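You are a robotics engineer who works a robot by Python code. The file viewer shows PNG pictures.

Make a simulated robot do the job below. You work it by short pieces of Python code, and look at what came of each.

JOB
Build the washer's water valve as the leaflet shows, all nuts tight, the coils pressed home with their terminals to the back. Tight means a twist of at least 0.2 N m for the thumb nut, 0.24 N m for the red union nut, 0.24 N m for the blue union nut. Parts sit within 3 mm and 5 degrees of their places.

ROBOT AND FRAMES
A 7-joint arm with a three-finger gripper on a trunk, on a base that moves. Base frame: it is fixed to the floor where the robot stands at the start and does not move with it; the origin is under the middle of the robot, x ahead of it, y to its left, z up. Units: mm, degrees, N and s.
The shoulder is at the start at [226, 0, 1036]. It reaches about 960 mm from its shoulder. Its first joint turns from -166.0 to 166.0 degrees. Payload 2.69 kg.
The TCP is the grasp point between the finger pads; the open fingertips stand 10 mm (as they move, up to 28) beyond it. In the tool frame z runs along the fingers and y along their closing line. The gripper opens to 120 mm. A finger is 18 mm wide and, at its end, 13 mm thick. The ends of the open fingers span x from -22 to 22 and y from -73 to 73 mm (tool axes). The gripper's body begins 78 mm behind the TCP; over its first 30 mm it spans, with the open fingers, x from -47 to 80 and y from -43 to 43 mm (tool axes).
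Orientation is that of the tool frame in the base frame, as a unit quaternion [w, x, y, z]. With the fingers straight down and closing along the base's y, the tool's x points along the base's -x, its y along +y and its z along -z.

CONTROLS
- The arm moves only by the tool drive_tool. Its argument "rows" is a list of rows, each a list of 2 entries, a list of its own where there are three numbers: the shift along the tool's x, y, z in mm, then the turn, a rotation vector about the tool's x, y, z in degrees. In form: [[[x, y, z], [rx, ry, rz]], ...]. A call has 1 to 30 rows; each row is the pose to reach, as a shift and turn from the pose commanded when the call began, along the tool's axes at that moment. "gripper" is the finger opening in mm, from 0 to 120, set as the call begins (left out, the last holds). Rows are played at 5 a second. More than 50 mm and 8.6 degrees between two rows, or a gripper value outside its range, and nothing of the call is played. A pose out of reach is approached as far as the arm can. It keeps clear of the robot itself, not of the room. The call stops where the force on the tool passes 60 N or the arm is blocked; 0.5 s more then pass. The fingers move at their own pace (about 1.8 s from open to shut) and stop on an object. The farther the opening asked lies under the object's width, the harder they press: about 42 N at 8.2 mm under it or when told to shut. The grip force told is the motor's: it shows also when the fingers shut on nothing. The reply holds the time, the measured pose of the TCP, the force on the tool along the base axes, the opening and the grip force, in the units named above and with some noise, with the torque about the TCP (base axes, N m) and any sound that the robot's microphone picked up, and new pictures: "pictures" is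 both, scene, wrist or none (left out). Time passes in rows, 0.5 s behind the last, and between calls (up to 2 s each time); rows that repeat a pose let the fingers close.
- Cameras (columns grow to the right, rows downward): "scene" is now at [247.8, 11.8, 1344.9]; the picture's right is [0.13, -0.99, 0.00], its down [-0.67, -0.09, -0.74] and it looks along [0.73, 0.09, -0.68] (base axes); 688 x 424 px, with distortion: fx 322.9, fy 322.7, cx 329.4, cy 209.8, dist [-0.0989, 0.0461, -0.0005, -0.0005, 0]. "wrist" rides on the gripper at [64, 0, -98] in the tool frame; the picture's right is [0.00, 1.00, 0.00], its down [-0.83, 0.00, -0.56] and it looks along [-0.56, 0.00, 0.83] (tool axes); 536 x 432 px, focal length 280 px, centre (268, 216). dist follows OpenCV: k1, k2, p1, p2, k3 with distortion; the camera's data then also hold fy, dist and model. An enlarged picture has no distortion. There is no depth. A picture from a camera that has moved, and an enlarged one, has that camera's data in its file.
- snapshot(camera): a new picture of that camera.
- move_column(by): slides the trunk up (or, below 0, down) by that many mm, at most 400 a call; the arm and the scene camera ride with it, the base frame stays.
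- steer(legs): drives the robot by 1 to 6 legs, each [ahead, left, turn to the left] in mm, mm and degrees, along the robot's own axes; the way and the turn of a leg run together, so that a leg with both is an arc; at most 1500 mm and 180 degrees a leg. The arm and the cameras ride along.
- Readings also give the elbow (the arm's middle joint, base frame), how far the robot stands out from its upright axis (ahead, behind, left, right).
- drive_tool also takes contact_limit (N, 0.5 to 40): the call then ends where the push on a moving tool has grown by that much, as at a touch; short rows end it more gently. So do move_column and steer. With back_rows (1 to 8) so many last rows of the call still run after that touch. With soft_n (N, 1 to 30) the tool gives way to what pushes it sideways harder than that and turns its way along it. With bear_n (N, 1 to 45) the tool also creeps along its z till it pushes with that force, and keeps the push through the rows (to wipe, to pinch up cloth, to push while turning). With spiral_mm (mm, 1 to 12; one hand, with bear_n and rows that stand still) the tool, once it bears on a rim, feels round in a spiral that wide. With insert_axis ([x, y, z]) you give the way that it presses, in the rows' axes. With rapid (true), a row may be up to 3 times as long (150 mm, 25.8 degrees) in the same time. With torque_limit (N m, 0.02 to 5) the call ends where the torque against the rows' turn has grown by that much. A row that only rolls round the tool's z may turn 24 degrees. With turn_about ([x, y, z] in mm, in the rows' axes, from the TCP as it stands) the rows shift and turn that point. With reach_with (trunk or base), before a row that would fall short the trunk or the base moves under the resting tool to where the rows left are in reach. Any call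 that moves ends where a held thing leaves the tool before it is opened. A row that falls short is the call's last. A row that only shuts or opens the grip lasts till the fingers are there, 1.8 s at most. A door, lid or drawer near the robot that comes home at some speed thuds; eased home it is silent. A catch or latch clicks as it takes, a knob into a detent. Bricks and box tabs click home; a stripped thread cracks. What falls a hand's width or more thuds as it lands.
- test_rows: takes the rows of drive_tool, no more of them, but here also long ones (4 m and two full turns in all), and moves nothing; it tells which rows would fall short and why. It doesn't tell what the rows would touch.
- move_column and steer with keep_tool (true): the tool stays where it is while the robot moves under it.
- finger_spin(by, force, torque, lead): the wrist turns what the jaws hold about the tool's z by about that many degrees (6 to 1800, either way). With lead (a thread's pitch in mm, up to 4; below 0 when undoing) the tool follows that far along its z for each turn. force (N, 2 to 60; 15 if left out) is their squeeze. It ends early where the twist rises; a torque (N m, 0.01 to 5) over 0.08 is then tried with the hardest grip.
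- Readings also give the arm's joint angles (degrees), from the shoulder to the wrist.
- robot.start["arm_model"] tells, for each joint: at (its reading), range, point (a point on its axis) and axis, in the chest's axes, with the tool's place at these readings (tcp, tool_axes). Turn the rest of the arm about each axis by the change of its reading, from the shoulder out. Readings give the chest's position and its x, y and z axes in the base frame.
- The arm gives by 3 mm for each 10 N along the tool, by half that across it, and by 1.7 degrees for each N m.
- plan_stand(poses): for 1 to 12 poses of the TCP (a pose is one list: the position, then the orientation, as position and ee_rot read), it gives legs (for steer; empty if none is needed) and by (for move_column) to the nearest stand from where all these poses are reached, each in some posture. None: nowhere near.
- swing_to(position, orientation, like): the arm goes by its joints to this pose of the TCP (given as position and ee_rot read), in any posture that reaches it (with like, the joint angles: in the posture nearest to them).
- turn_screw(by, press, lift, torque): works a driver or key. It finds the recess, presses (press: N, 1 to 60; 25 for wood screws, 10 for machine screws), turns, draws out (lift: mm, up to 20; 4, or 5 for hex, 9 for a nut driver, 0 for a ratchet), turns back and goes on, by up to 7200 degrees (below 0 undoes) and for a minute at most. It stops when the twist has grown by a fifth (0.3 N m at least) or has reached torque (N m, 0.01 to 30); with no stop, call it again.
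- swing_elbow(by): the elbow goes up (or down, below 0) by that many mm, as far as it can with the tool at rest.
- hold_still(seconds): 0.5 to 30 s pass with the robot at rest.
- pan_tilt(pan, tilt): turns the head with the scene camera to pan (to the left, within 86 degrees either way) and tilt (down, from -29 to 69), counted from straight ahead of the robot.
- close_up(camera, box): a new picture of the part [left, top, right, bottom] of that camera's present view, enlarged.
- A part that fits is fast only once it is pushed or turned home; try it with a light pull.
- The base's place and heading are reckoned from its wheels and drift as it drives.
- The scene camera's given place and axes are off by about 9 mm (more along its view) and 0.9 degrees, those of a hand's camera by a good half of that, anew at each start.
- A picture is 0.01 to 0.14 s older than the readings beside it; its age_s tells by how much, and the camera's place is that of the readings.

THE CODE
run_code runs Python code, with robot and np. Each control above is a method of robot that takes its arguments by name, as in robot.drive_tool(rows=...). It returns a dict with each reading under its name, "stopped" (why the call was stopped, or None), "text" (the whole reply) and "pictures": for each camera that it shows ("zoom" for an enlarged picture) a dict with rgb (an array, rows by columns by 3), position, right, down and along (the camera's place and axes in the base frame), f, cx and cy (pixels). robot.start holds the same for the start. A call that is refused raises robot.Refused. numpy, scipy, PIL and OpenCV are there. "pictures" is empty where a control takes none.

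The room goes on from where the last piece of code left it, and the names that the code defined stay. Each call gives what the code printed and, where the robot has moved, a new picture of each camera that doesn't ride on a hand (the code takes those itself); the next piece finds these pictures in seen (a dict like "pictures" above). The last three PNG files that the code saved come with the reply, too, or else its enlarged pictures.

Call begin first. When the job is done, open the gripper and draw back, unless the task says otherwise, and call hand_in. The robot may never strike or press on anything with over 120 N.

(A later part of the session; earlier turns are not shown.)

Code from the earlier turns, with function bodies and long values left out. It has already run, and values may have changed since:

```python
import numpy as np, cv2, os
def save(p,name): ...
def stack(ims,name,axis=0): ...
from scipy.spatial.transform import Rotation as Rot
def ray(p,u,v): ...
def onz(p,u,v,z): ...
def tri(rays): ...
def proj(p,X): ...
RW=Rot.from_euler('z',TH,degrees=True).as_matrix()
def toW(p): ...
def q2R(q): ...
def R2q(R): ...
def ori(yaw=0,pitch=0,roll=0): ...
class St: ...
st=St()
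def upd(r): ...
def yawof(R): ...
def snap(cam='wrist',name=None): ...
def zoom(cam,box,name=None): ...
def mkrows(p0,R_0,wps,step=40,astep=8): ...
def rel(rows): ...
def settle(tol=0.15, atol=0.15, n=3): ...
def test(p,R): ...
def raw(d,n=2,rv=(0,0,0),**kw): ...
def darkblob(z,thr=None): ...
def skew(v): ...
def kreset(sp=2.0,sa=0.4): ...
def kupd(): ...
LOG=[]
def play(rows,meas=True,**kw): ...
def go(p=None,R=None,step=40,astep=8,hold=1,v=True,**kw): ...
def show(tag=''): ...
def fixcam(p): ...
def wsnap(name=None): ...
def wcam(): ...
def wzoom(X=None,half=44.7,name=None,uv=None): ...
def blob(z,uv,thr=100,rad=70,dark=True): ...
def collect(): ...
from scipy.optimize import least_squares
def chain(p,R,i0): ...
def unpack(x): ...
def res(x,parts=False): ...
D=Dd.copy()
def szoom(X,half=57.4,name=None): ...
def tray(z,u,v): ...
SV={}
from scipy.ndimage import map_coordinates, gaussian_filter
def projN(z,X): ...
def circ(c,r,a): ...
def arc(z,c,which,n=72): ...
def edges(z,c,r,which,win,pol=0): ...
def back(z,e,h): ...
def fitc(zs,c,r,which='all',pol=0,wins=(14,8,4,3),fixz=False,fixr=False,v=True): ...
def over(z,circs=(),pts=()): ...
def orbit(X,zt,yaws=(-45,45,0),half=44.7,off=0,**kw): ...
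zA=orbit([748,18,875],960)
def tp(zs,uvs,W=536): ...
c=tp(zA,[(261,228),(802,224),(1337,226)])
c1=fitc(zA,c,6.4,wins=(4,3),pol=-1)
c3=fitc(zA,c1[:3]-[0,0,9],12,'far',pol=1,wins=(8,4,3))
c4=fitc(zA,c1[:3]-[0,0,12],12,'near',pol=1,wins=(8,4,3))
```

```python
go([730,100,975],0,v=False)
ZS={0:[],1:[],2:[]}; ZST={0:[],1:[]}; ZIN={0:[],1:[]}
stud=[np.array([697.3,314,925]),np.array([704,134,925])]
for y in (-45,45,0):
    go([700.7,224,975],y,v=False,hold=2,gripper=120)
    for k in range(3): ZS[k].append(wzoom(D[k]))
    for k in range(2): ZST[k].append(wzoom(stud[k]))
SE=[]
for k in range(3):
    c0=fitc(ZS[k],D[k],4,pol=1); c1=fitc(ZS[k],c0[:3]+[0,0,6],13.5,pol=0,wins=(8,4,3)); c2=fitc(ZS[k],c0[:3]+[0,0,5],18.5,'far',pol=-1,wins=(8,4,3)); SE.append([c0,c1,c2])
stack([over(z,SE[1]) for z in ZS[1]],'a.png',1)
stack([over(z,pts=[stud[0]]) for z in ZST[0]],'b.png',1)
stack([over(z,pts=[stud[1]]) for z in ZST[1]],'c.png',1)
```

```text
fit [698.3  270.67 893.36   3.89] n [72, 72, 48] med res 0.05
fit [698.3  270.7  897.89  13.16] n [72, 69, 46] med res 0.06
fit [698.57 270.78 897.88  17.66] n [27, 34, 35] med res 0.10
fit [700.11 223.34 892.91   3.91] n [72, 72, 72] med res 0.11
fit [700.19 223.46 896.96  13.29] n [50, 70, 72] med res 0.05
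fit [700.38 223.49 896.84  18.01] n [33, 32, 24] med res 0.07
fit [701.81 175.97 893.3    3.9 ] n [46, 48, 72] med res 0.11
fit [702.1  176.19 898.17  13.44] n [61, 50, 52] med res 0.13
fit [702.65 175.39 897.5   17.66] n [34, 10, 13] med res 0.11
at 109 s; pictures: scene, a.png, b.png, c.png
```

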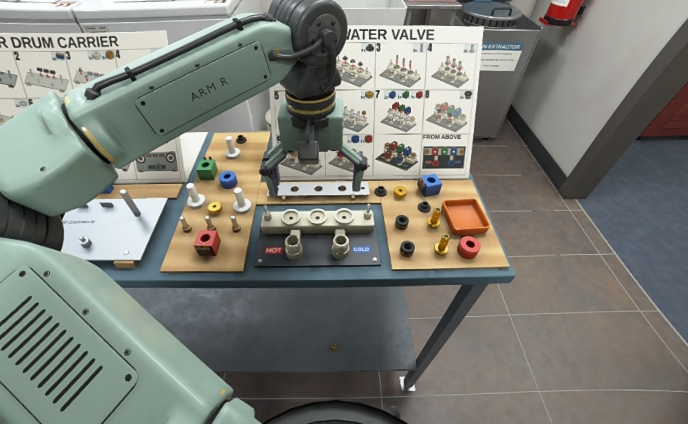

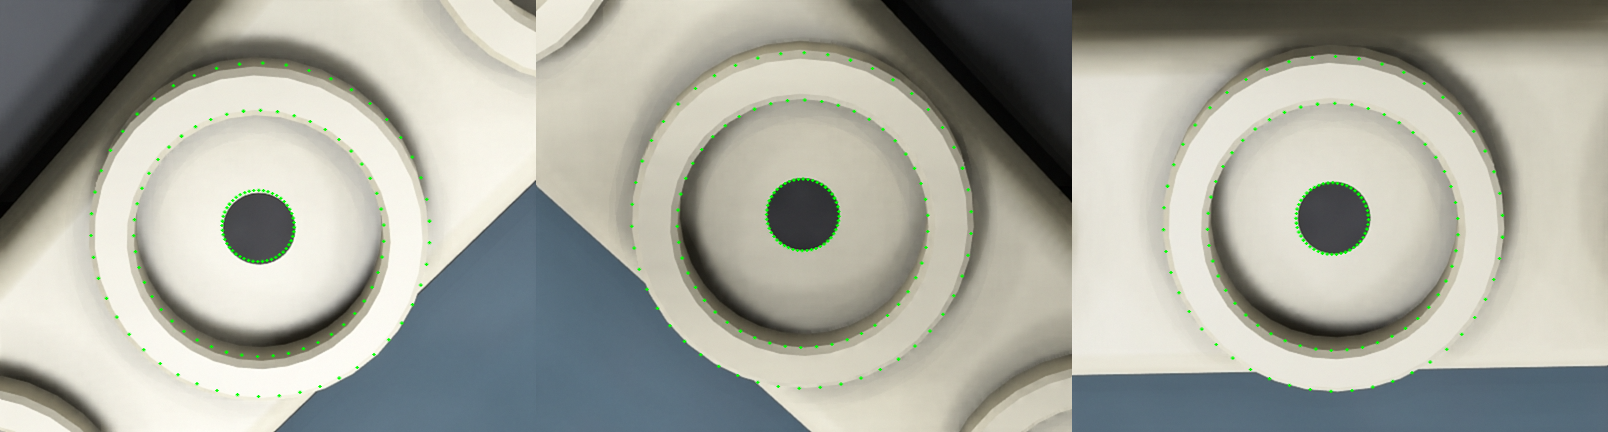

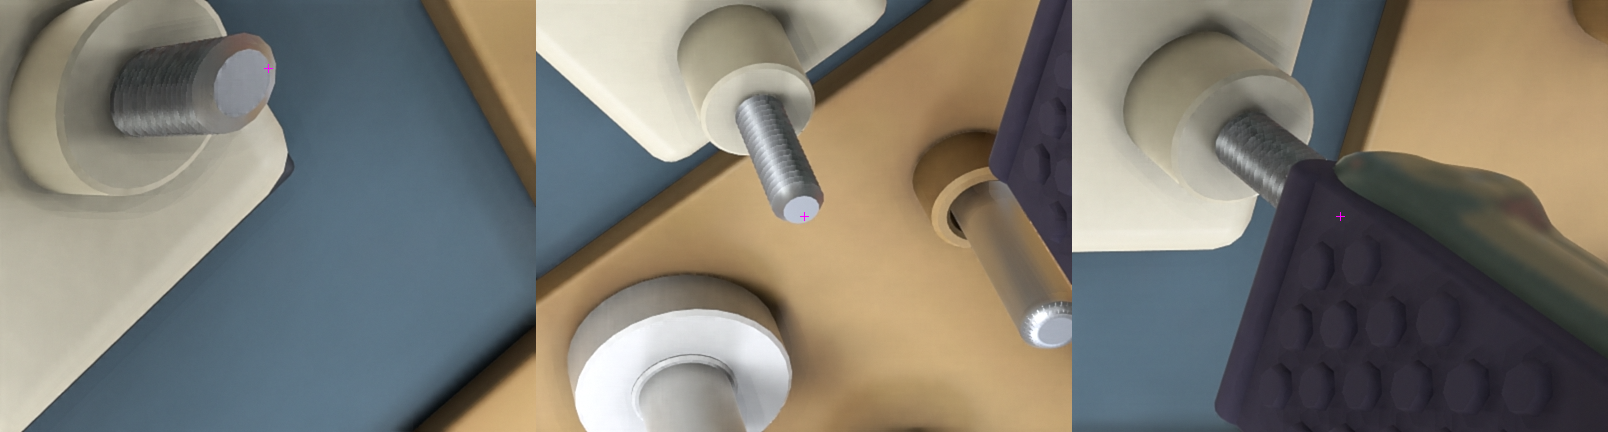

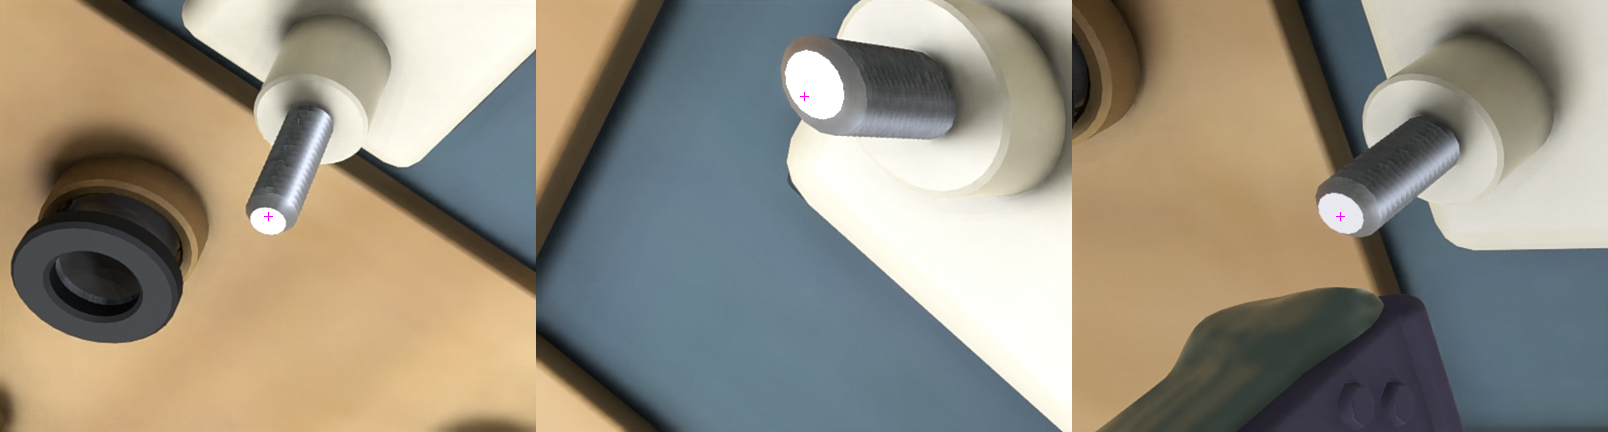

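```python
go([700.2,223.4,940],0,gripper=14,hold=3)
go([700.2,223.4,930],0)
z1=wzoom(D[1],name='a.png')
r=go([700.2,223.4,918],0,step=1.0,hold=0,contact_limit=3); print(r['text'])
upd(robot.hold_still(seconds=1)); show()
for i in range(5):
    go(st.cp+[0,0,2],None); print(st.innov)
```

```text
go c [700.24 223.39 940.  ] p [700.52 223.31 940.  ] yaw -0.2 tilt [0. 0.] F [0.1 0.4 0.7] M [ 0.04 -0.01  0.02] gap 36.6 gf 1.6 |  ['mean force: [0.09, -0.16, -0.31]']
go c [700.1  223.47 930.04] p [699.09 224.09 930.4 ] yaw -0.2 tilt [0. 0.] F [ 0.7 -0.2 -0.7] M [-0.02 -0.01  0.01] gap 13.7 gf 0.1 |  
STOP c [700.74 224.23 922.4 ] p [700.74 224.23 922.4 ] yaw -0.2 tilt [0. 0.] F [-0.2 -0.9  0.5] M [ 0.01  0.03 -0.01] gap 13.7 gf 0.1 | stopped in row 11: the force on the tool changed by as much as was asked; the commanded pose now lies on the row's line, as far along as the tool got ["stopped in row 11: the force on the tool changed by as much as was asked; the commanded pose now lies on the row's line, as far along as the tool got"]
clock: 113.5
position: [735.6, -14.2, 922.4]
ee_rot: [0.0, 0.165, 0.986, 0.0]
contact_force: [-0.5, -0.8, 0.5]
moment: [0.02, 0.02, -0.01]
finger_gap: 13.7
grip_force: 0.1
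joint angles: [-65.3, 100.8, 77.0, 118.0, -105.8, -96.2, -54.8]
elbow: [600.7, 316.7, 1107.7]
joints allow a turn about the tool's z of: [230.0, -120.0]
trunk travel left (down, up): [-612.0, 1.0]
robot x, y, heading: [123.0, 157.7, -18.7]
stands out: [688.0, 306.0, 374.0, 306.0]
chest position: [239.5, 120.1, 1035.4]
chest axes: [[0.9464, -0.3231, 0.0], [0.3231, 0.9464, 0.0], [0.0, 0.0, 1.0]]
head pan, tilt: [0.1, 48.0]
stopped in row 11: the force on the tool changed by as much as was asked; the commanded pose now lies on the row's line, as far along as the tool got
 c [700.74 224.23 922.4 ] p [700.86 224.17 922.4 ] yaw -0.2 tilt [0. 0.] F [0.  0.9 0.8] M [0.04 0.01 0.  ] gap 13.7 gf 0.1 |  ['mean force: [-0.09, 0.21, -0.18]']
go c [699.67 224.75 925.07] p [699.47 224.85 925.2 ] yaw -0.2 tilt [0. 0.] F [0.  0.  0.6] M [ 0.    0.   -0.02] gap 13.7 gf 0.1 |  
[-1.27  0.62  0.8   0.    0.   -0.15]
go c [700.25 223.96 926.99] p [700.93 223.03 926.9 ] yaw -0.2 tilt [0. 0.] F [ 0.3 -0.1 -0.4] M [ 0.02 -0.02  0.  ] gap 13.7 gf 0.0 |  
[ 1.27 -1.73 -0.17 -0.   -0.   -0.15]
go c [700.03 223.59 928.87] p [699.54 222.76 928.6 ] yaw -0.2 tilt [0. 0.] F [ 0.2 -0.7  0.6] M [-0.02  0.    0.  ] gap 13.7 gf 0.0 |  
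[-0.7  -1.2  -0.39  0.   -0.   -0.15]
go c [699.91 223.46 930.54] p [699.54 223.08 929.5 ] yaw 0.5 tilt [0. 0.] F [-0.4 -0.  -0.3] M [ 0.02 -0.    0.01] gap 13.7 gf 0.0 |  
[-0.48 -0.5  -1.37  0.   -0.    0.55]
go c [699.95 223.49 932.4 ] p [700.11 223.59 931.8 ] yaw 0.5 tilt [0. 0.] F [-0.2 -0.7  0. ] M [-0.    0.01 -0.01] gap 13.7 gf 0.0 |  
[ 0.2   0.13 -0.74  0.    0.    0.55]
at 117 s; pictures: scene, a.png
```

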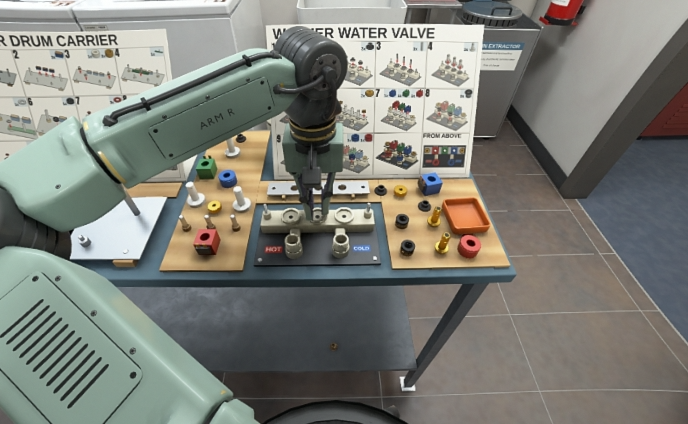

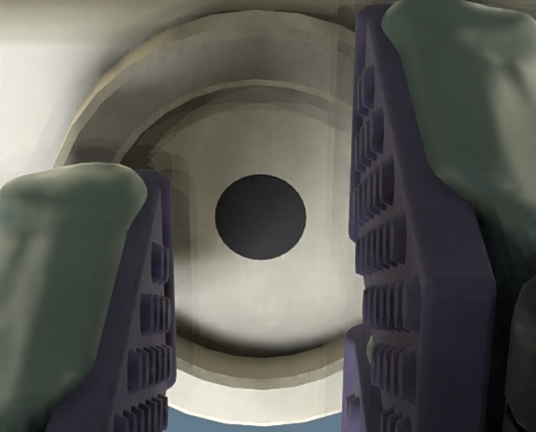

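```python
def play(rows,meas=True,**kw):
    pprev=st.p.copy(); rr=rel(rows); c0=st.cp.copy(); cR0=st.cR.copy()
    r=upd(robot.drive_tool(rows=rr,**kw)); tx=r['text']
    odd=bool(r['stopped']) or 'short' in tx or 'bear_n' in kw or 'soft_n' in kw
    LOG.append(dict(row=rr[-1],p=st.p.copy(),R=st.R.copy(),odd=odd))
    d=rows[-1][0]-c0; L=np.linalg.norm(d)
    if odd and "on the row's line" in tx and L>0.5 and 'back_rows' not in kw and 'bear_n' not in kw and 'soft_n' not in kw and np.degrees(Rot.from_matrix(cR0.T@rows[-1][1]).magnitude())<0.5:
        u=d/L; s_=(st.p-c0)@u; st.cp=c0+u*s_; st.P[:3,:3]+=np.outer(u,u)*0.7**2
    elif odd:
        st.cp=st.p.copy(); st.cR=st.R.copy(); kreset(1.5,0.3)
    else:
        A=np.eye(6); A[:3,3:]=-skew(d); st.P=A@st.P@A.T+np.diag([(0.03+0.0005*L)**2]*3+[np.radians(0.005)**2]*3)
        st.cp,st.cR=rows[-1][0].copy(),rows[-1][1].copy()
        if meas and np.linalg.norm(st.p-pprev)>0.25 and np.linalg.norm(st.F)<3:
            if np.linalg.norm(st.p-st.cp)>3.5: print('innovation large',st.p-st.cp); kreset()
            kupd()
    return r
def show(tag=''):
    extra=[l for l in st.r['text'].split('\n') if not any(l.startswith(k) for k in('clock','position','ee_rot','contact_force','moment','finger_gap','grip_force','joint angles','elbow','trunk','robot x','stands out','chest','head pan','joints allow','mean force'))]
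    mf=st.r.get('mean force'); 
    print(tag,'c',st.cp,'p',st.p.round(1),'yaw %.1f'%yawof(st.R),'tilt',np.degrees(st.R[:2,2]).round(1),'F',st.F.round(1) if mf is None else 'm%s'%(RW.T@np.array(mf)).round(1),'M',st.M,'gap',st.gap,'gf',st.gf,'|',extra or '')
def grip(g,n=3,v=True):
    play([(st.cp.copy(),st.cR.copy())]*n,meas=False,gripper=g)
    for i in range(4):
        g0=st.gap; play([(st.cp.copy(),st.cR.copy())]*2,meas=False)
        if abs(st.gap-g0)<0.15: break
    if v: show('grip')
TIP=26.0; ZSAFE=985
def travel(xy,z,yaw=0,zs=None,v=True):
    zs=max(ZSAFE if zs is None else zs,z,st.cp[2])
    if st.cp[2]<zs-1: go([st.cp[0],st.cp[1],zs],st.tR,v=False,hold=0)
    go([xy[0],xy[1],zs],yaw,v=False,hold=1)
    go([xy[0],xy[1],z],yaw,v=v,hold=2,step=25)
SEAT=[np.array([700.2,223.6,892.0])+k*48*np.array([-np.sin(np.radians(2.12)),np.cos(np.radians(2.12)),0]) for k in(1,0,-1)]
print(SEAT)
travel([747.6,17.0],930,0); grip(28)
z=wzoom([747.6,17.6,879.5]); c=fitc([z],[747.6,17.6,879.5],6.54,fixz=True,pol=-1); c3=fitc([z],[747.6,17.6,870],12.8,'far',fixz=True,pol=1)
save({'rgb':over(z,[c,c3])},'a.png')
go([c[0],c[1]-0.6,899],0,step=5,contact_limit=4)
z=wzoom(c[:3]); c2=fitc([z],c[:3],6.54,fixz=True,pol=-1); save({'rgb':over(z,[c2])},'b.png')
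```

```text
[array([698.42, 271.57, 892.  ]), array([700.2, 223.6, 892. ]), array([701.98, 175.63, 892.  ])]
go c [747.71  16.88 929.98] p [748.2  16.2 929.9] yaw -0.0 tilt [0. 0.] F m[ 0.4 -0.1 -0.6] M [-0.03  0.03  0.  ] gap 13.7 gf 0.1 | 
grip c [747.71  16.88 929.98] p [748.3  16.1 929.8] yaw -0.0 tilt [0. 0.] F m[ 0.  -0.1  0. ] M [-0.05  0.    0.01] gap 27.4 gf 0.1 | 
fit [747.41  18.41 879.5    6.58] n [72] med res 0.00
fit [747.32  18.4  870.    12.85] n [36] med res 0.00
go c [747.53  17.81 899.15] p [748.1  17.8 899.8] yaw -0.0 tilt [0. 0.] F [-0.4 -0.8  0.1] M [ 0.    0.02 -0.01] gap 27.4 gf 0.2 | 
fit [747.83  17.89 879.5    6.55] n [64] med res 0.01
at 125 s; pictures: scene, a.png, b.png
```

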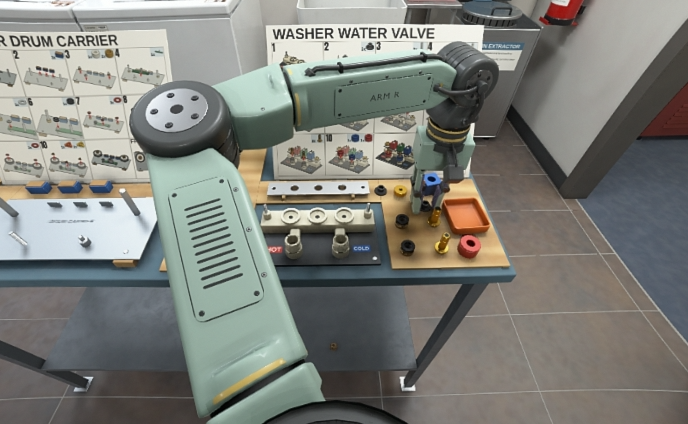

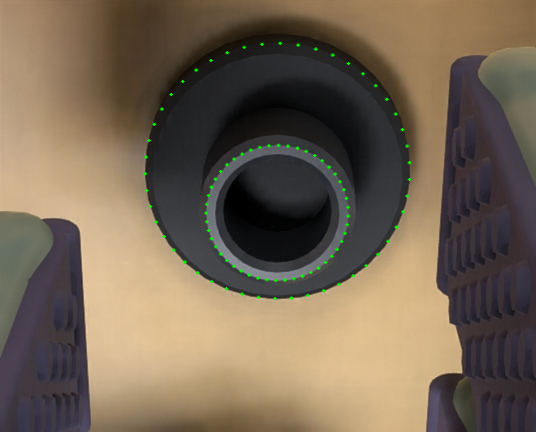

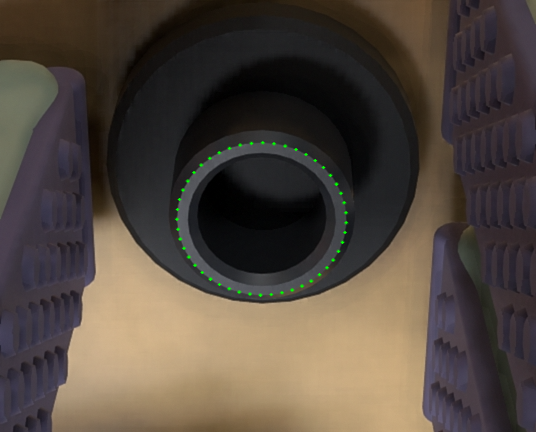

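```python
def intool(X): return st.cR.T@(np.array(X[:3])-st.cp)
def fromtool(x): return st.cp+st.cR@np.array(x[:3],float)
grip(9.5)
h=intool([c2[0],c2[1],879.5]); print(h)
go(st.cp+[0,0,12],None,step=4)
go(st.cp+[0,0,40],None,step=15)
z=wzoom(fromtool(h)); c=fitc([z],fromtool(h),6.55,fixz=True,pol=-1); c3=fitc([z],fromtool(h)-[0,0,13],12.8,(-35,35),fixz=True,fixr=True,pol=1); print(intool(c),intool(c3))
stack([over(z,[c,c3]),wsnap()['rgb']],'a.png',1)
```

```text
grip c [747.53  17.81 899.15] p [748.2  18.  899.8] yaw -0.0 tilt [0. 0.] F m[-0.1  0.2  0.1] M [ 0.01 -0.03  0.  ] gap 12.0 gf 8.7 | 
[-0.29  0.08 19.65]
go c [747.56  17.86 911.19] p [747.7  18.2 911.4] yaw -0.0 tilt [0. 0.] F [-0.4  0.3 -0.5] M [ 0.01  0.03 -0.01] gap 12.0 gf 9.5 | 
go c [747.68  17.91 951.16] p [748.4  18.3 951. ] yaw -0.0 tilt [0. 0.] F [ 1.2 -0.  -1. ] M [-0.03 -0.01  0.  ] gap 12.0 gf 8.4 | 
fit [748.48  18.77 931.51   6.6 ] n [51] med res 0.02
fit [748.45  18.76 918.51  12.8 ] n [33] med res 0.01
[-0.8   0.86 19.65] [-0.77  0.84 32.65]
at 128 s; pictures: scene, a.png
```

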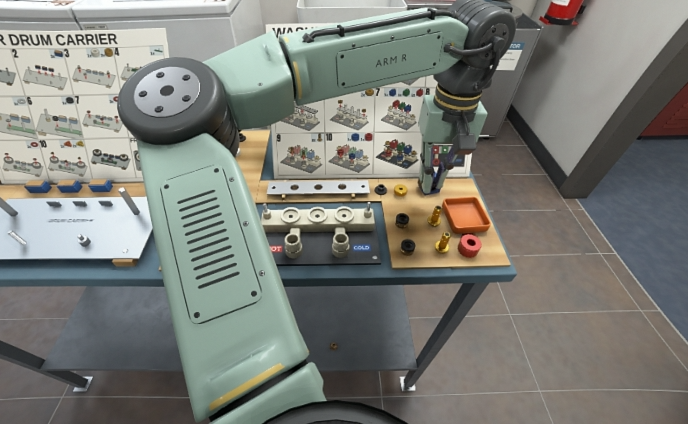

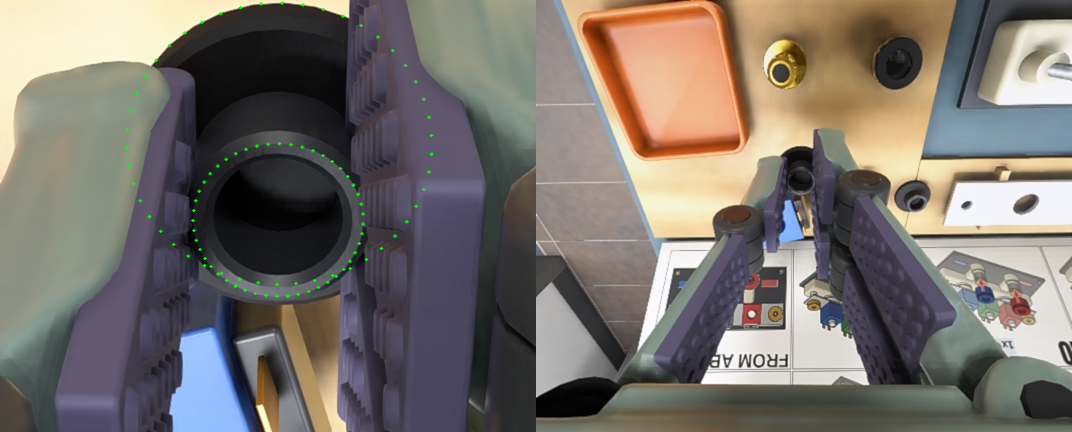

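```python
H=np.array([-0.8,0.85,33.0])
def tcp_for(X,H,yaw=0): return np.array(X[:3],float)-(ori(yaw) if np.isscalar(yaw) else yaw)@H
T=SEAT[2].copy()
p=tcp_for(T+[0,0,60],H); travel(p,p[2],0)
z=wzoom(T); c=fitc([z],T,3.9,fixz=True,pol=1); ims=[over(z,[c])]
go(tcp_for(T+[0,0,12],H),0,step=15,hold=2)
z=wzoom(T+[-5,0,5],half=55); rim=np.r_[T+[0,0,4.5],13.3]; rim2=np.r_[T+[0,0,4.5],18]
ims.append(over(z,[rim,rim2])); stack(ims,'a.png',1)
z=szoom(T+[0,0,10],name='b.png')
```

```text
go c [701.2  174.71 984.93] p [701.4 174.1 984.4] yaw -0.0 tilt [0. 0.] F m[ 0.3 -0.2  0.2] M [0.01 0.03 0.02] gap 12.0 gf 9.1 | 
fit [701.43 175.7  892.     3.92] n [72] med res 0.00
go c [701.22 174.9  937.07] p [701.5 175.9 937.6] yaw -0.0 tilt [0. 0.] F m[-0.1 -0.  -0.3] M [-0.01  0.01  0.03] gap 12.0 gf 9.0 |
at 133 s; pictures: scene, a.png, b.png
```

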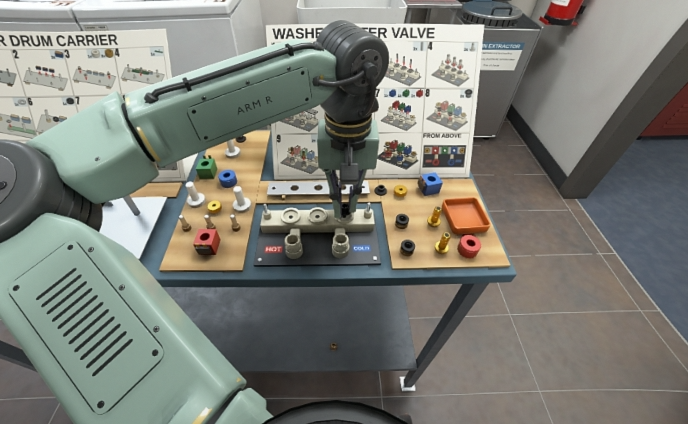

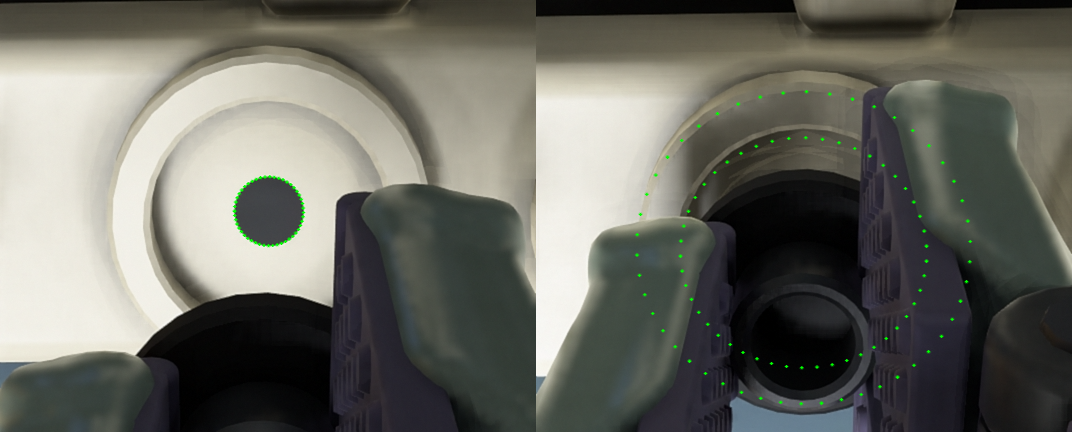

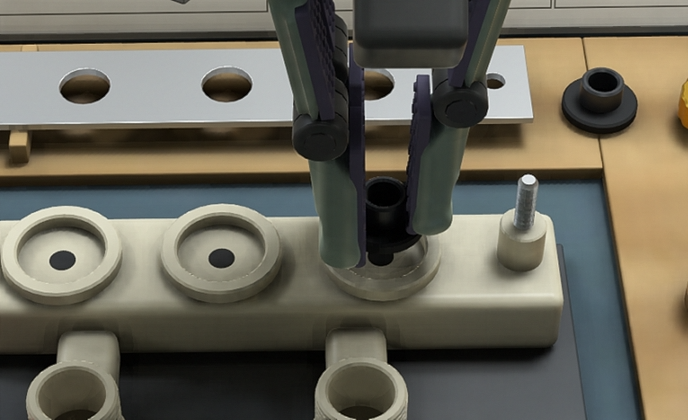

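```python
T=np.array([701.45,175.7,892])
go(tcp_for(T+[0,0,7],H),0,step=5)
def down(dz,lim=4,step=1.0,**kw):
    tgt=st.cp+[0,0,-dz]
    rows=mkrows(st.cp,st.cR,[(tgt,st.cR.copy())],max(step,dz/30+1e-3))
    r=play(rows,contact_limit=lim,**kw); st.tp=st.cp.copy()
    tx=r['text']; 
    stopped=bool(r['stopped'])
    snd=[l for l in tx.split('\n') if 'sound' in l or 'heard' in l]
    upd(robot.hold_still(seconds=0.5))
    print('down', 'STOP' if stopped else 'free', 'c',st.cp,'p',st.p.round(1),'Fend',(RW.T@np.array(r['contact_force'])).round(1),'Fm',(RW.T@np.array(st.r['mean force'])).round(1),'M',st.M,'gap',st.gap,snd, '' if not stopped or 'as was asked' in r['stopped'] else r['stopped'])
    return stopped
down(11); print('bottom',fromtool(H))
z=wzoom(T+[-5,0,5],half=55,name='a.png'); z=szoom(T+[0,0,10],name='b.png')
```

```text
go c [700.53 174.77 931.87] p [699.5 174.  930.7] yaw -0.0 tilt [0. 0.] F [-0.4 -0.4 -0.2] M [-0.01 -0.    0.02] gap 12.0 gf 9.5 | 
down STOP c [700.53 174.77 927.7 ] p [700.8 174.  927.7] Fend [-0.3  0.5  0.2] Fm [ 0.2 -0.  -0.1] M [ 0.01 -0.01  0.  ] gap 12.0 [] 
bottom [701.33 175.61 894.7 ]
at 136 s; pictures: scene, a.png, b.png
```

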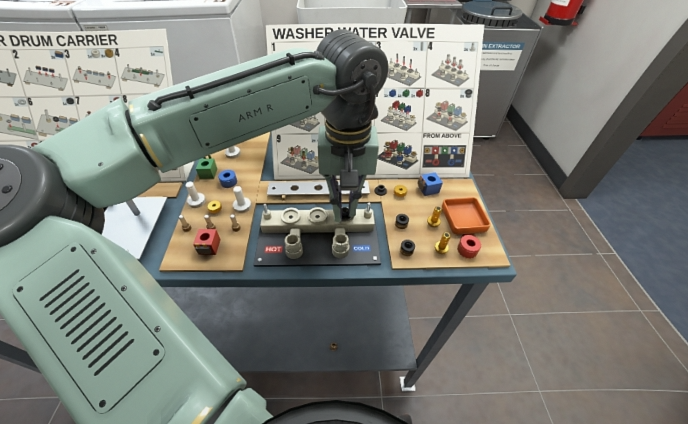

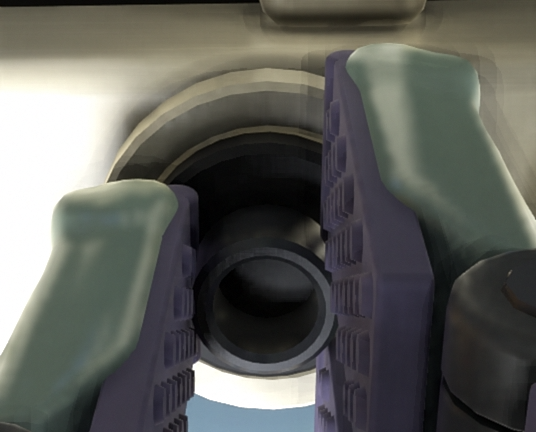

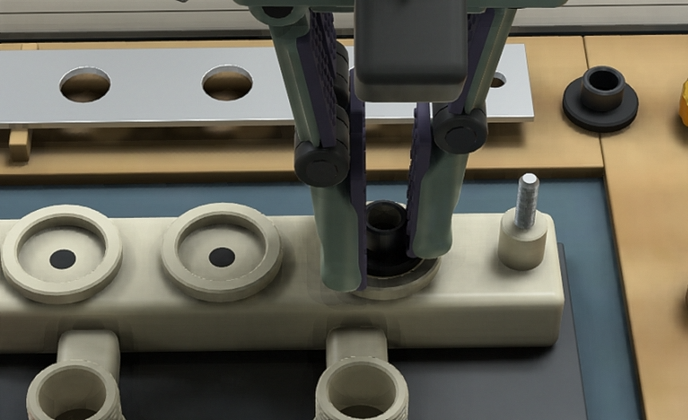

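```python
def nudge(d,n=5,v=True):
    play([(st.cp+np.array(d,float),st.cR.copy())]*n,meas=False); st.tp=st.cp.copy()
    upd(robot.hold_still(seconds=0.8)); st.Fm=RW.T@np.array(st.r['mean force'])
    if v: print('nudge c',st.cp,'p',st.p.round(1),'Fm',st.Fm.round(1),'M',st.M,'gap',st.gap)
    return st.Fm
for i in range(4):
    F=nudge([0,0,-1.1])
    if F[2]>6: break
z=wzoom(T+[-5,0,5],half=55,name='a.png')
```

```text
nudge c [700.53 174.77 926.6 ] p [701.2 174.6 926.5] Fm [1.  0.5 0.5] M [ 0.02 -0.03 -0.04] gap 12.0
nudge c [700.53 174.77 925.5 ] p [700.9 175.8 926.3] Fm [ 0.3 -0.2  0. ] M [ 0.   -0.03 -0.02] gap 12.0
nudge c [700.53 174.77 924.4 ] p [700.6 175.3 925. ] Fm [ 0.   0.1 -0.1] M [-0.07 -0.02  0.  ] gap 12.0
nudge c [700.53 174.77 923.3 ] p [701.  174.9 922.5] Fm [-0.   0.   0.3] M [0.03 0.02 0.  ] gap 12.0
at 144 s; pictures: scene, a.png
```

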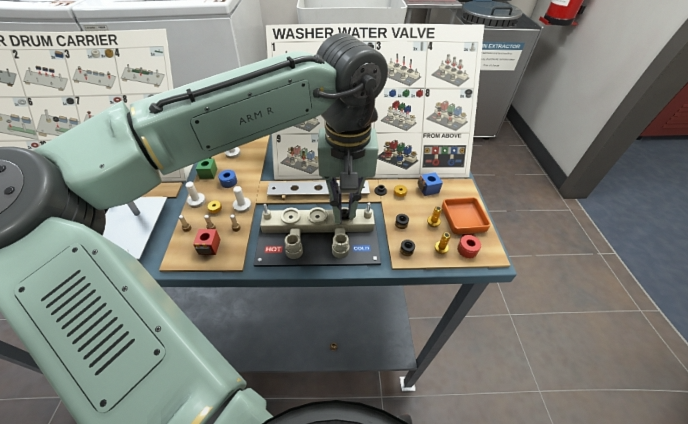

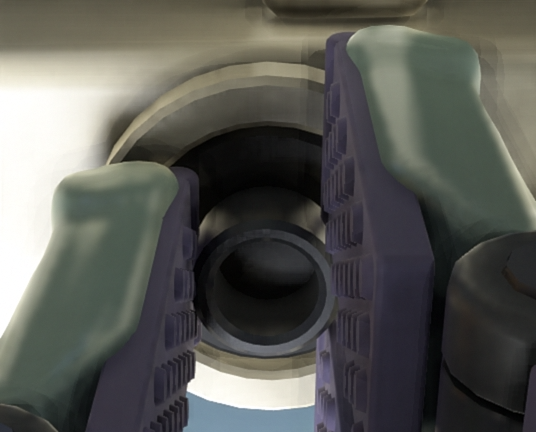

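```python
F=nudge([0,0,-1.1])
grip(24)
go(st.cp+[0,0,15],0,step=5); go(st.cp+[0,0,20],0,hold=2)
z=wzoom(T+[0,0,8]); c=fitc([z],T+[0,0,12],6.55,pol=-1,fixr=True); save({'rgb':over(z,[c])},'a.png')
z=szoom(T+[0,0,10],name='b.png')
```

```text
nudge c [700.53 174.77 922.2 ] p [701.  174.9 922.5] Fm [ 0.  -0.   2.5] M [ 0.01 -0.01  0.01] gap 12.0
grip c [700.53 174.77 922.2 ] p [700.1 174.4 923.7] yaw -0.0 tilt [0. 0.] F m[ 0.3 -1.4  4.8] M [ 0.01 -0.02  0.01] gap 23.7 gf 0.1 | 
go c [700.57 174.75 936.41] p [700.9 174.6 935.8] yaw -0.0 tilt [0. 0.] F [-0.   0.4 -0.6] M [-0.02  0.02 -0.02] gap 23.7 gf 0.0 | 
go c [700.52 174.75 956.66] p [700.1 174.8 957.1] yaw -0.0 tilt [0. 0.] F m[-0.4  0.2  0.4] M [-0.05 -0.02  0.03] gap 23.7 gf 0.0 | 
fit [701.81 176.04 903.83   6.55] n [69] med res 0.00
at 149 s; pictures: scene, a.png, b.png
```

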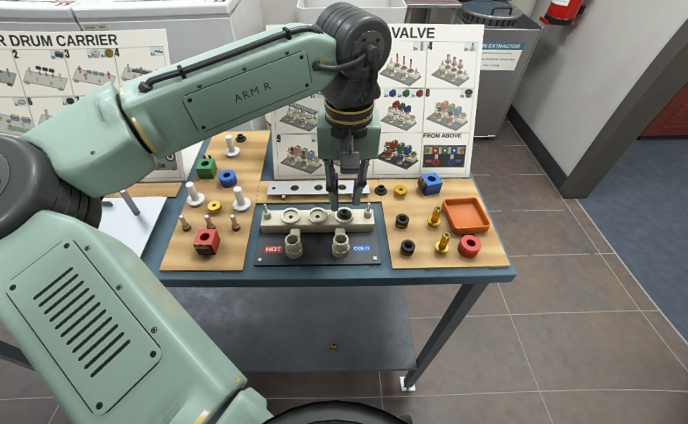

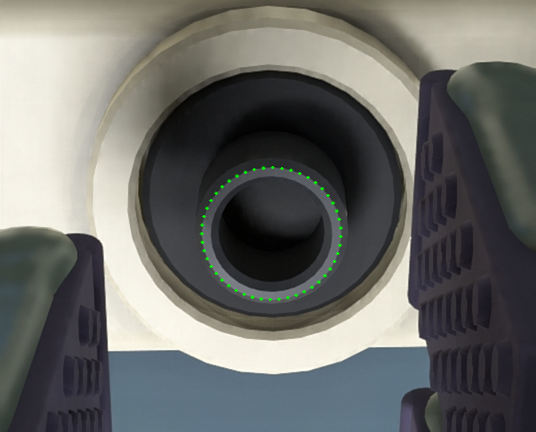

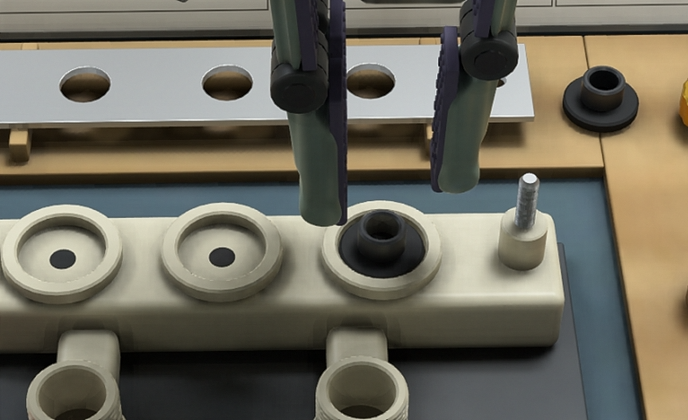

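```python
SEAT=[np.array([698.6,271.8,890.]),np.array([700.4,223.8,890.]),np.array([702.1,175.9,890.])]
travel([788.5,98.5],945,0); grip(60)
X=np.array([788.5,98.9,879.5])
z=wzoom(X); c=fitc([z],X,6.55,fixz=True,pol=-1); cB=c.copy()
w=wzoom(X,half=130); save({'rgb':over(w,[c])},'a.png'); WB=w
```

```text
go c [788.47  98.41 944.73] p [788.2  97.6 943.6] yaw -0.0 tilt [0. 0.] F m[ 0.1 -0.   0.1] M [ 0.01 -0.01 -0.02] gap 23.7 gf 0.1 | 
grip c [788.47  98.41 944.73] p [788.3  97.7 943.6] yaw -0.0 tilt [0. 0.] F m[0.1 0.1 0. ] M [ 0.01  0.01 -0.01] gap 59.5 gf 0.1 | 
fit [790.56 100.03 879.5    6.57] n [72] med res 0.00
at 154 s; pictures: scene, a.png
```

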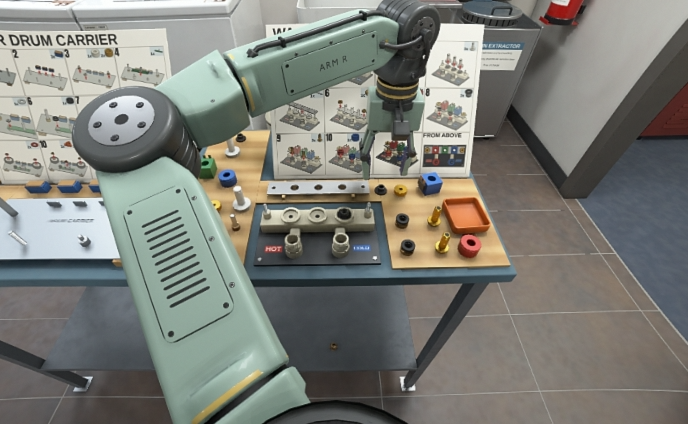

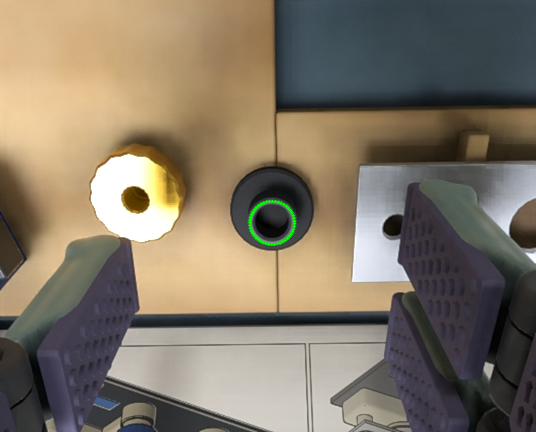

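```python
print('plate end',onz(w,359,165,879),onz(w,352,281,879),'nut edge',onz(w,180,200,877),onz(w,90,200,877),'leaflet',onz(w,276,326,866))
for zz in (876,879,882): print(onz(w,359,165,zz),onz(w,352,281,zz))
```

```text
plate end [773.55 123.88 879.  ] [809.05 125.41 879.  ] nut edge [785.18  73.25 877.  ] [785.74  47.12 877.  ] leaflet [833.54 102.31 866.  ]
[774.36 124.33 876.  ] [810.51 125.89 876.  ]
[773.55 123.88 879.  ] [809.05 125.41 879.  ]
[772.74 123.43 882.  ] [807.58 124.93 882.  ]
at 154 s; pictures: none, as the robot has not moved
```

```python
grip(19)
go([cB[0],cB[1]-0.9,915],0,step=10,hold=2)
z=wzoom(cB[:3]); c=fitc([z],cB[:3],6.55,fixz=True,pol=-1)
go([c[0]-0.4,c[1]-0.9,899.5],0,step=2,contact_limit=4)
z=wzoom(c[:3],half=80); save(z,'a.png')
if not st.r['stopped']:
    grip(9.5); h=intool([c[0],c[1],879.5])
    go(st.cp+[0,0,12],None,step=4); go(st.cp+[0,0,40],None,step=15)
    z=wzoom(fromtool(h)); c=fitc([z],fromtool(h)*1,6.55,fixz=True,pol=-1); c3=fitc([z],c[:3]-[0,0,13],12.8,(-35,35),fixz=True,fixr=True,pol=1); print(intool(c),intool(c3))
    save({'rgb':over(z,[c,c3])},'b.png'); H=intool(c3)+[0,0,0.4]
```

```text
grip c [788.47  98.41 944.73] p [788.3  97.7 943.6] yaw -0.0 tilt [0. 0.] F m[ 0.4 -0.3 -0.1] M [ 0.01  0.03 -0.01] gap 18.9 gf 0.0 | 
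go c [790.45  99.19 914.82] p [789.5  99.7 914. ] yaw -0.0 tilt [0. 0.] F m[0.3 0.1 0.1] M [-0.01 -0.01 -0.02] gap 18.9 gf 0.1 | 
fit [790.45  99.47 879.5    7.27] n [59] med res 0.02
go c [790.07  98.5  899.49] p [790.3  97.9 899.4] yaw -0.0 tilt [0. 0.] F [-0.5  0.5 -0.3] M [ 0.02 -0.02  0.01] gap 18.9 gf 0.0 | 
grip c [790.07  98.5  899.49] p [790.2  97.8 899.5] yaw -0.0 tilt [0. 0.] F m[0.1 0.  0. ] M [ 0.04 -0.02  0.  ] gap 13.1 gf 12.4 | 
go c [790.08  98.53 911.33] p [790.1  98.9 910.3] yaw -0.0 tilt [0. 0.] F [0.2 0.4 0.1] M [ 0.03 -0.01 -0.02] gap 13.1 gf 12.6 | 
go c [790.1   98.49 951.31] p [790.3  98.  951.2] yaw -0.0 tilt [0. 0.] F [ 0.5  0.2 -0.8] M [-0.02  0.02  0.01] gap 13.1 gf 12.4 | 
fit [790.5   99.38 931.32   6.61] n [59] med res 0.08
fit [790.41  99.24 918.32  12.8 ] n [20] med res 0.02
[-0.41  0.9  19.99] [-0.31  0.76 32.99]
at 163 s; pictures: scene, a.png, b.png
```

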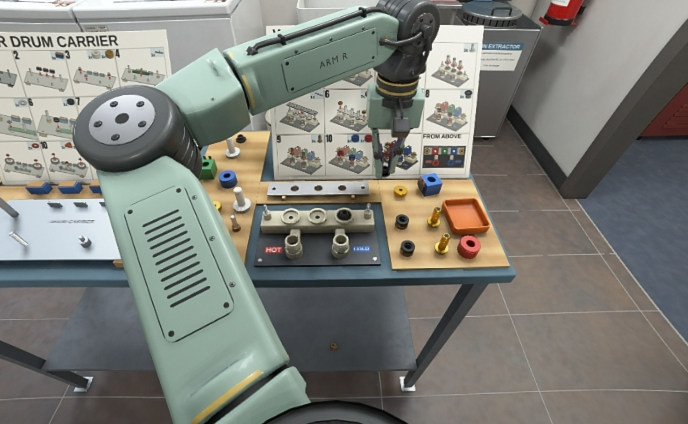

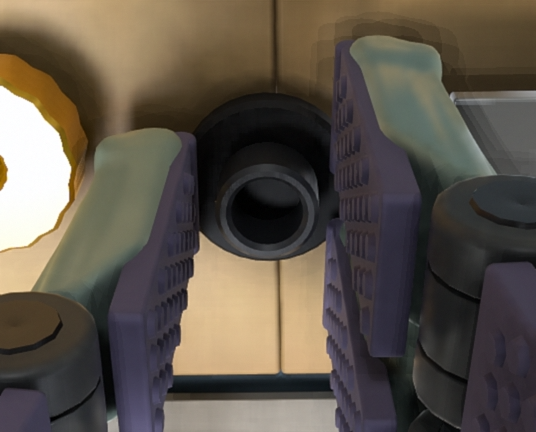

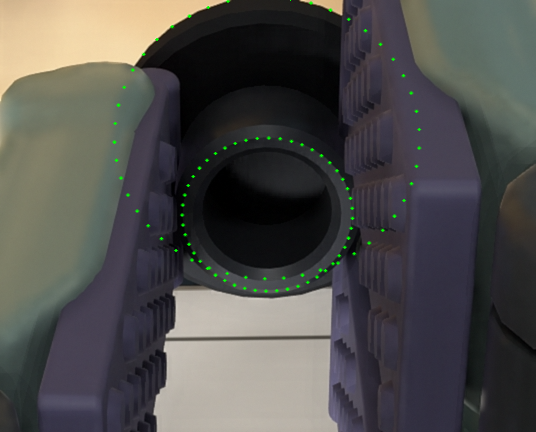

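```python
def place_dia(k,H):
    T=SEAT[k].copy()
    p=tcp_for(T+[0,0,62],H); travel(p,p[2],0)
    z=wzoom(T); c=fitc([z],T,3.95,fixz=True,pol=1); 
    T[:2]=(T[:2]+c[:2])/2
    go(tcp_for(T+[0,0,14],H),0,step=15,hold=2); go(tcp_for(T+[0,0,8.5],H),0,step=5,hold=2)
    for i in range(9):
        F=nudge([0,0,-1.15])
        if F[2]>2.5 or np.linalg.norm(F)>6: break
    print('bottom',fromtool(H)); return T
T=place_dia(1,H)
z=wzoom(T+[-5,0,5],half=55,name='a.png')
```

```text
go c [700.22 223.13 985.41] p [701.3 223.9 985.6] yaw -0.0 tilt [0. 0.] F m[-0.1  0.2 -0. ] M [ 0.06  0.03 -0.02] gap 13.1 gf 12.7 | 
fit [700.66 223.78 890.     3.98] n [72] med res 0.00
go c [700.17 223.12 937.61] p [699.8 224.  939.3] yaw 0.1 tilt [0. 0.] F m[-0.2 -0.2 -0.5] M [-0.04 -0.04  0.02] gap 13.1 gf 13.0 | 
go c [700.16 223.05 931.87] p [699.6 223.2 931.7] yaw -0.0 tilt [0. 0.] F m[ 0.2  0.2 -0.2] M [0.01 0.04 0.02] gap 13.1 gf 12.7 | 
nudge c [700.16 223.05 930.72] p [698.5 223.7 931.3] Fm [ 0.1  0.2 -0.4] M [ 0.02 -0.03  0.01] gap 13.1
nudge c [700.16 223.05 929.57] p [699.1 223.5 929.2] Fm [0.  0.2 0. ] M [ 0.   -0.01  0.01] gap 13.1
nudge c [700.16 223.05 928.42] p [700.4 222.4 928.2] Fm [0.1 0.3 0.1] M [-0.02 -0.01  0.  ] gap 13.1
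nudge c [700.16 223.05 927.27] p [699.9 222.8 927.7] Fm [ 0.3 -0.   0.4] M [ 0.01 -0.01 -0.02] gap 13.1
nudge c [700.16 223.05 926.12] p [700.  223.1 927.9] Fm [ 0.7  0.1 -0.1] M [ 0.    0.   -0.03] gap 13.1
nudge c [700.16 223.05 924.97] p [699.4 222.4 925.3] Fm [ 0.2 -0.1 -0.3] M [0.05 0.02 0.  ] gap 13.1
nudge c [700.16 223.05 923.82] p [699.4 223.  925.2] Fm [-0.2 -0.  -0.3] M [-0.01  0.01 -0.02] gap 13.1
nudge c [700.16 223.05 922.67] p [700.6 222.9 922.7] Fm [ 0.1 -0.1 -0. ] M [ 0.01 -0.05 -0.04] gap 13.1
nudge c [700.16 223.05 921.52] p [700.6 222.9 922.7] Fm [ 0.3 -0.1  2.7] M [0.01 0.01 0.01] gap 13.1
bottom [700.47 223.8  888.13]
at 184 s; pictures: scene, a.png
```

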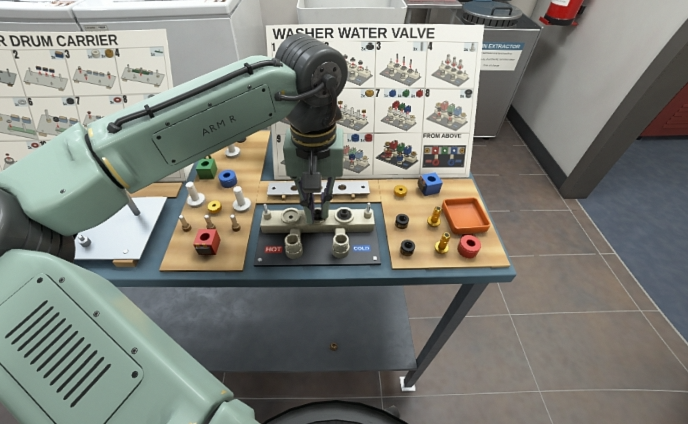

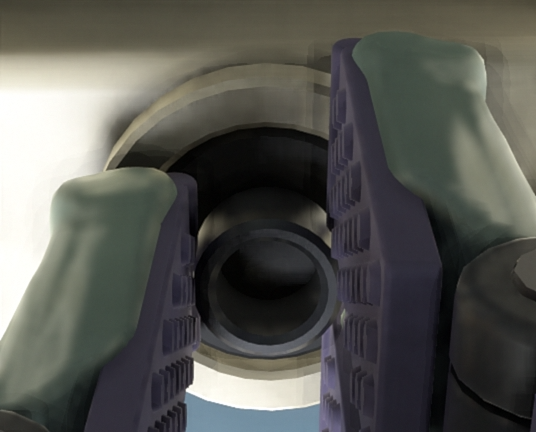

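```python
nudge([0,0,1.2]); grip(24)
go(st.cp+[0,0,15],0,step=5); go(st.cp+[0,0,20],0,hold=2)
z=wzoom(T+[0,0,8]); c=fitc([z],T+[0,0,13.5],6.55,pol=-1,fixr=True); save({'rgb':over(z,[c])},'a.png')
go([700,224,1000],0)
print(onz(SV['l2'],801-536,299,872))
print(test([975,423,899],0)); print(test([975,423,990],0))
```

```text
nudge c [700.16 223.05 922.72] p [700.6 222.9 922.7] Fm [0.2 0.2 0.2] M [ 0.    0.   -0.02] gap 13.1
grip c [700.16 223.05 922.72] p [700.6 222.9 922.7] yaw -0.0 tilt [0. 0.] F m[0.2 0.  0.2] M [-0.02 -0.03 -0.03] gap 24.4 gf 0.1 | 
go c [700.   223.09 937.84] p [698.7 223.5 938.7] yaw -0.0 tilt [0. 0.] F [1.  0.4 0.5] M [0.02 0.01 0.02] gap 24.4 gf 0.1 | 
go c [700.02 223.13 957.94] p [700.1 223.5 958.8] yaw -0.0 tilt [0. 0.] F m[-0.3  0.3  0.4] M [0.01 0.03 0.03] gap 24.4 gf 0.0 | 
fit [700.47 223.59 902.62   6.55] n [70] med res 0.02
go c [ 700.1   224.16 1000.21] p [ 700.9  225.7 1002.1] yaw -0.0 tilt [0. 0.] F [ 0.5 -0.2 -0.8] M [-0.01  0.04  0.03] gap 24.4 gf 0.1 | 
[974.67 423.12 872.  ]
would fall short: row 1 (row 1: the arm is stretched; short by 9.0 mm and 0.0 degrees; no clear posture reaches the last pose from here; it does with the base 100.0 mm ahead and 0.0 to the left; it does with the tool turned by [13.0, -27.0, 0.0] degrees about the base axes; with reach_with the robot looks for a place from which the rows are in reach)
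would fall short: row 1 (row 1: the arm is stretched; short by 28.0 mm and 0.0 degrees; no clear posture reaches the last pose from here; it does with the base 100.0 mm ahead and 0.0 to the left; it does with the tool turned by [13.0, -27.0, 0.0] degrees about the base axes; with reach_with the robot looks for a place from which the rows are in reach)
at 190 s; pictures: scene, a.png
```

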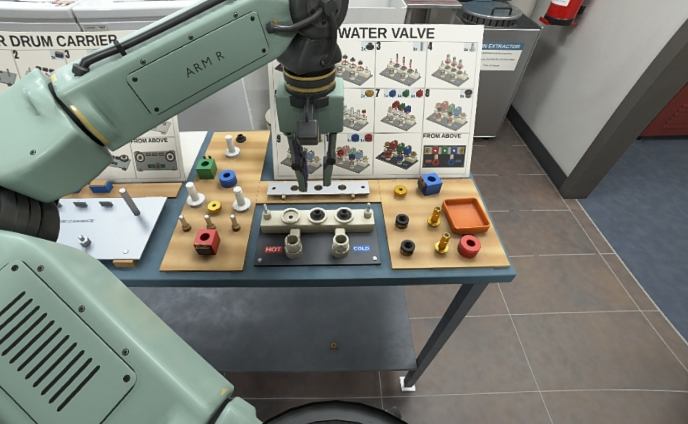

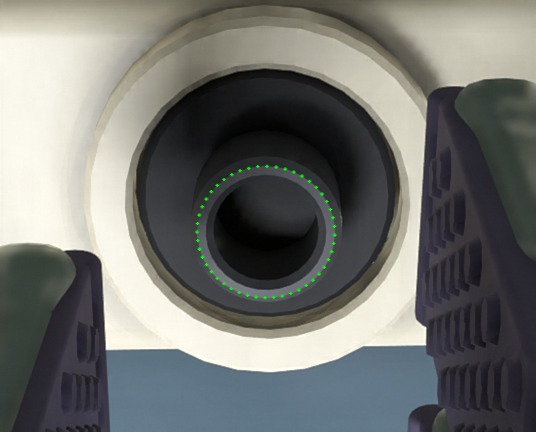

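```python
go([690,250,985],0,gripper=80,hold=5)
z=wzoom(SEAT[0]); cpre=fitc([z],SEAT[0],3.95,fixz=True,pol=1)
go([640,250,1000],0)
cp0=st.cp.copy()
r=upd(robot.steer(legs=[[60,0,0]])); print(r['text'])
st.cp=st.p.copy(); kreset(1.0,0.15); st.S=snap('scene')
for p in ([700,240,1000],[700,260,990],[680,260,990],[690,240,995],[690,250,995],[690,250,985]): go(p,0,v=False); print(st.innov)
z=wzoom(SEAT[0]); b=blob(z,proj(z,SEAT[0]),rad=200); X=onz(z,*b[1],890); cpost=fitc([z],X,3.95,fixz=True,pol=1)
print(cpost-cpre); print(test([975,423,990],0)); print(test([640,170,900],0))
```

```text
go c [689.99 249.97 984.97] p [690.  249.6 984.8] yaw -0.0 tilt [ 0.2 -0.2] F m[ 0.   0.2 -0.3] M [-0.02 -0.05  0.01] gap 80.2 gf 0.1 | 
fit [698.87 272.08 890.     3.97] n [72] med res 0.00
go c [ 640.06  250.01 1000.05] p [ 640.7  250.  1000.6] yaw -0.0 tilt [ 0.2 -0.1] F [-0.4  0.5 -0.4] M [ 0.01  0.01 -0.01] gap 80.2 gf 0.2 | 
clock: 193.7
position: [741.8, 10.0, 1000.8]
ee_rot: [0.001, 0.165, 0.986, -0.001]
contact_force: [0.9, -0.2, -0.9]
moment: [0.02, 0.05, 0.02]
finger_gap: 80.2
grip_force: 0.1
joint angles: [-74.4, 104.3, 64.0, 122.2, -116.6, -103.0, -54.3]
elbow: [612.0, 336.3, 1137.3]
trunk travel left (down, up): [-612.0, 2.0]
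robot x, y, heading: [178.5, 139.3, -18.9]
stands out: [629.0, 306.0, 394.0, 306.0]
chest position: [295.5, 99.7, 1033.7]
chest axes: [[0.9462, -0.3237, -0.0005], [0.3237, 0.9462, 0.0], [0.0005, -0.0001, 1.0]]
head pan, tilt: [0.1, 48.0]
[ 1.6   0.27 -0.4  -0.09 -0.13 -0.15]
[-0.39  1.25 -0.3  -0.21 -0.15 -0.15]
[ 0.02 -0.79 -0.1  -0.09 -0.13 -0.04]
[-0.41 -0.14 -0.8  -0.11 -0.02 -0.04]
[ 0.55  0.97  0.4  -0.21 -0.15 -0.15]
[ 0.46 -0.01 -1.1  -0.11 -0.02 -0.15]
fit [699.28 271.75 890.     3.96] n [72] med res 0.00
[ 0.42 -0.33  0.   -0.02]
every row is in reach
every row is in reach
at 198 s; pictures: scene, 342_zoom.png, 352_zoom.png
```

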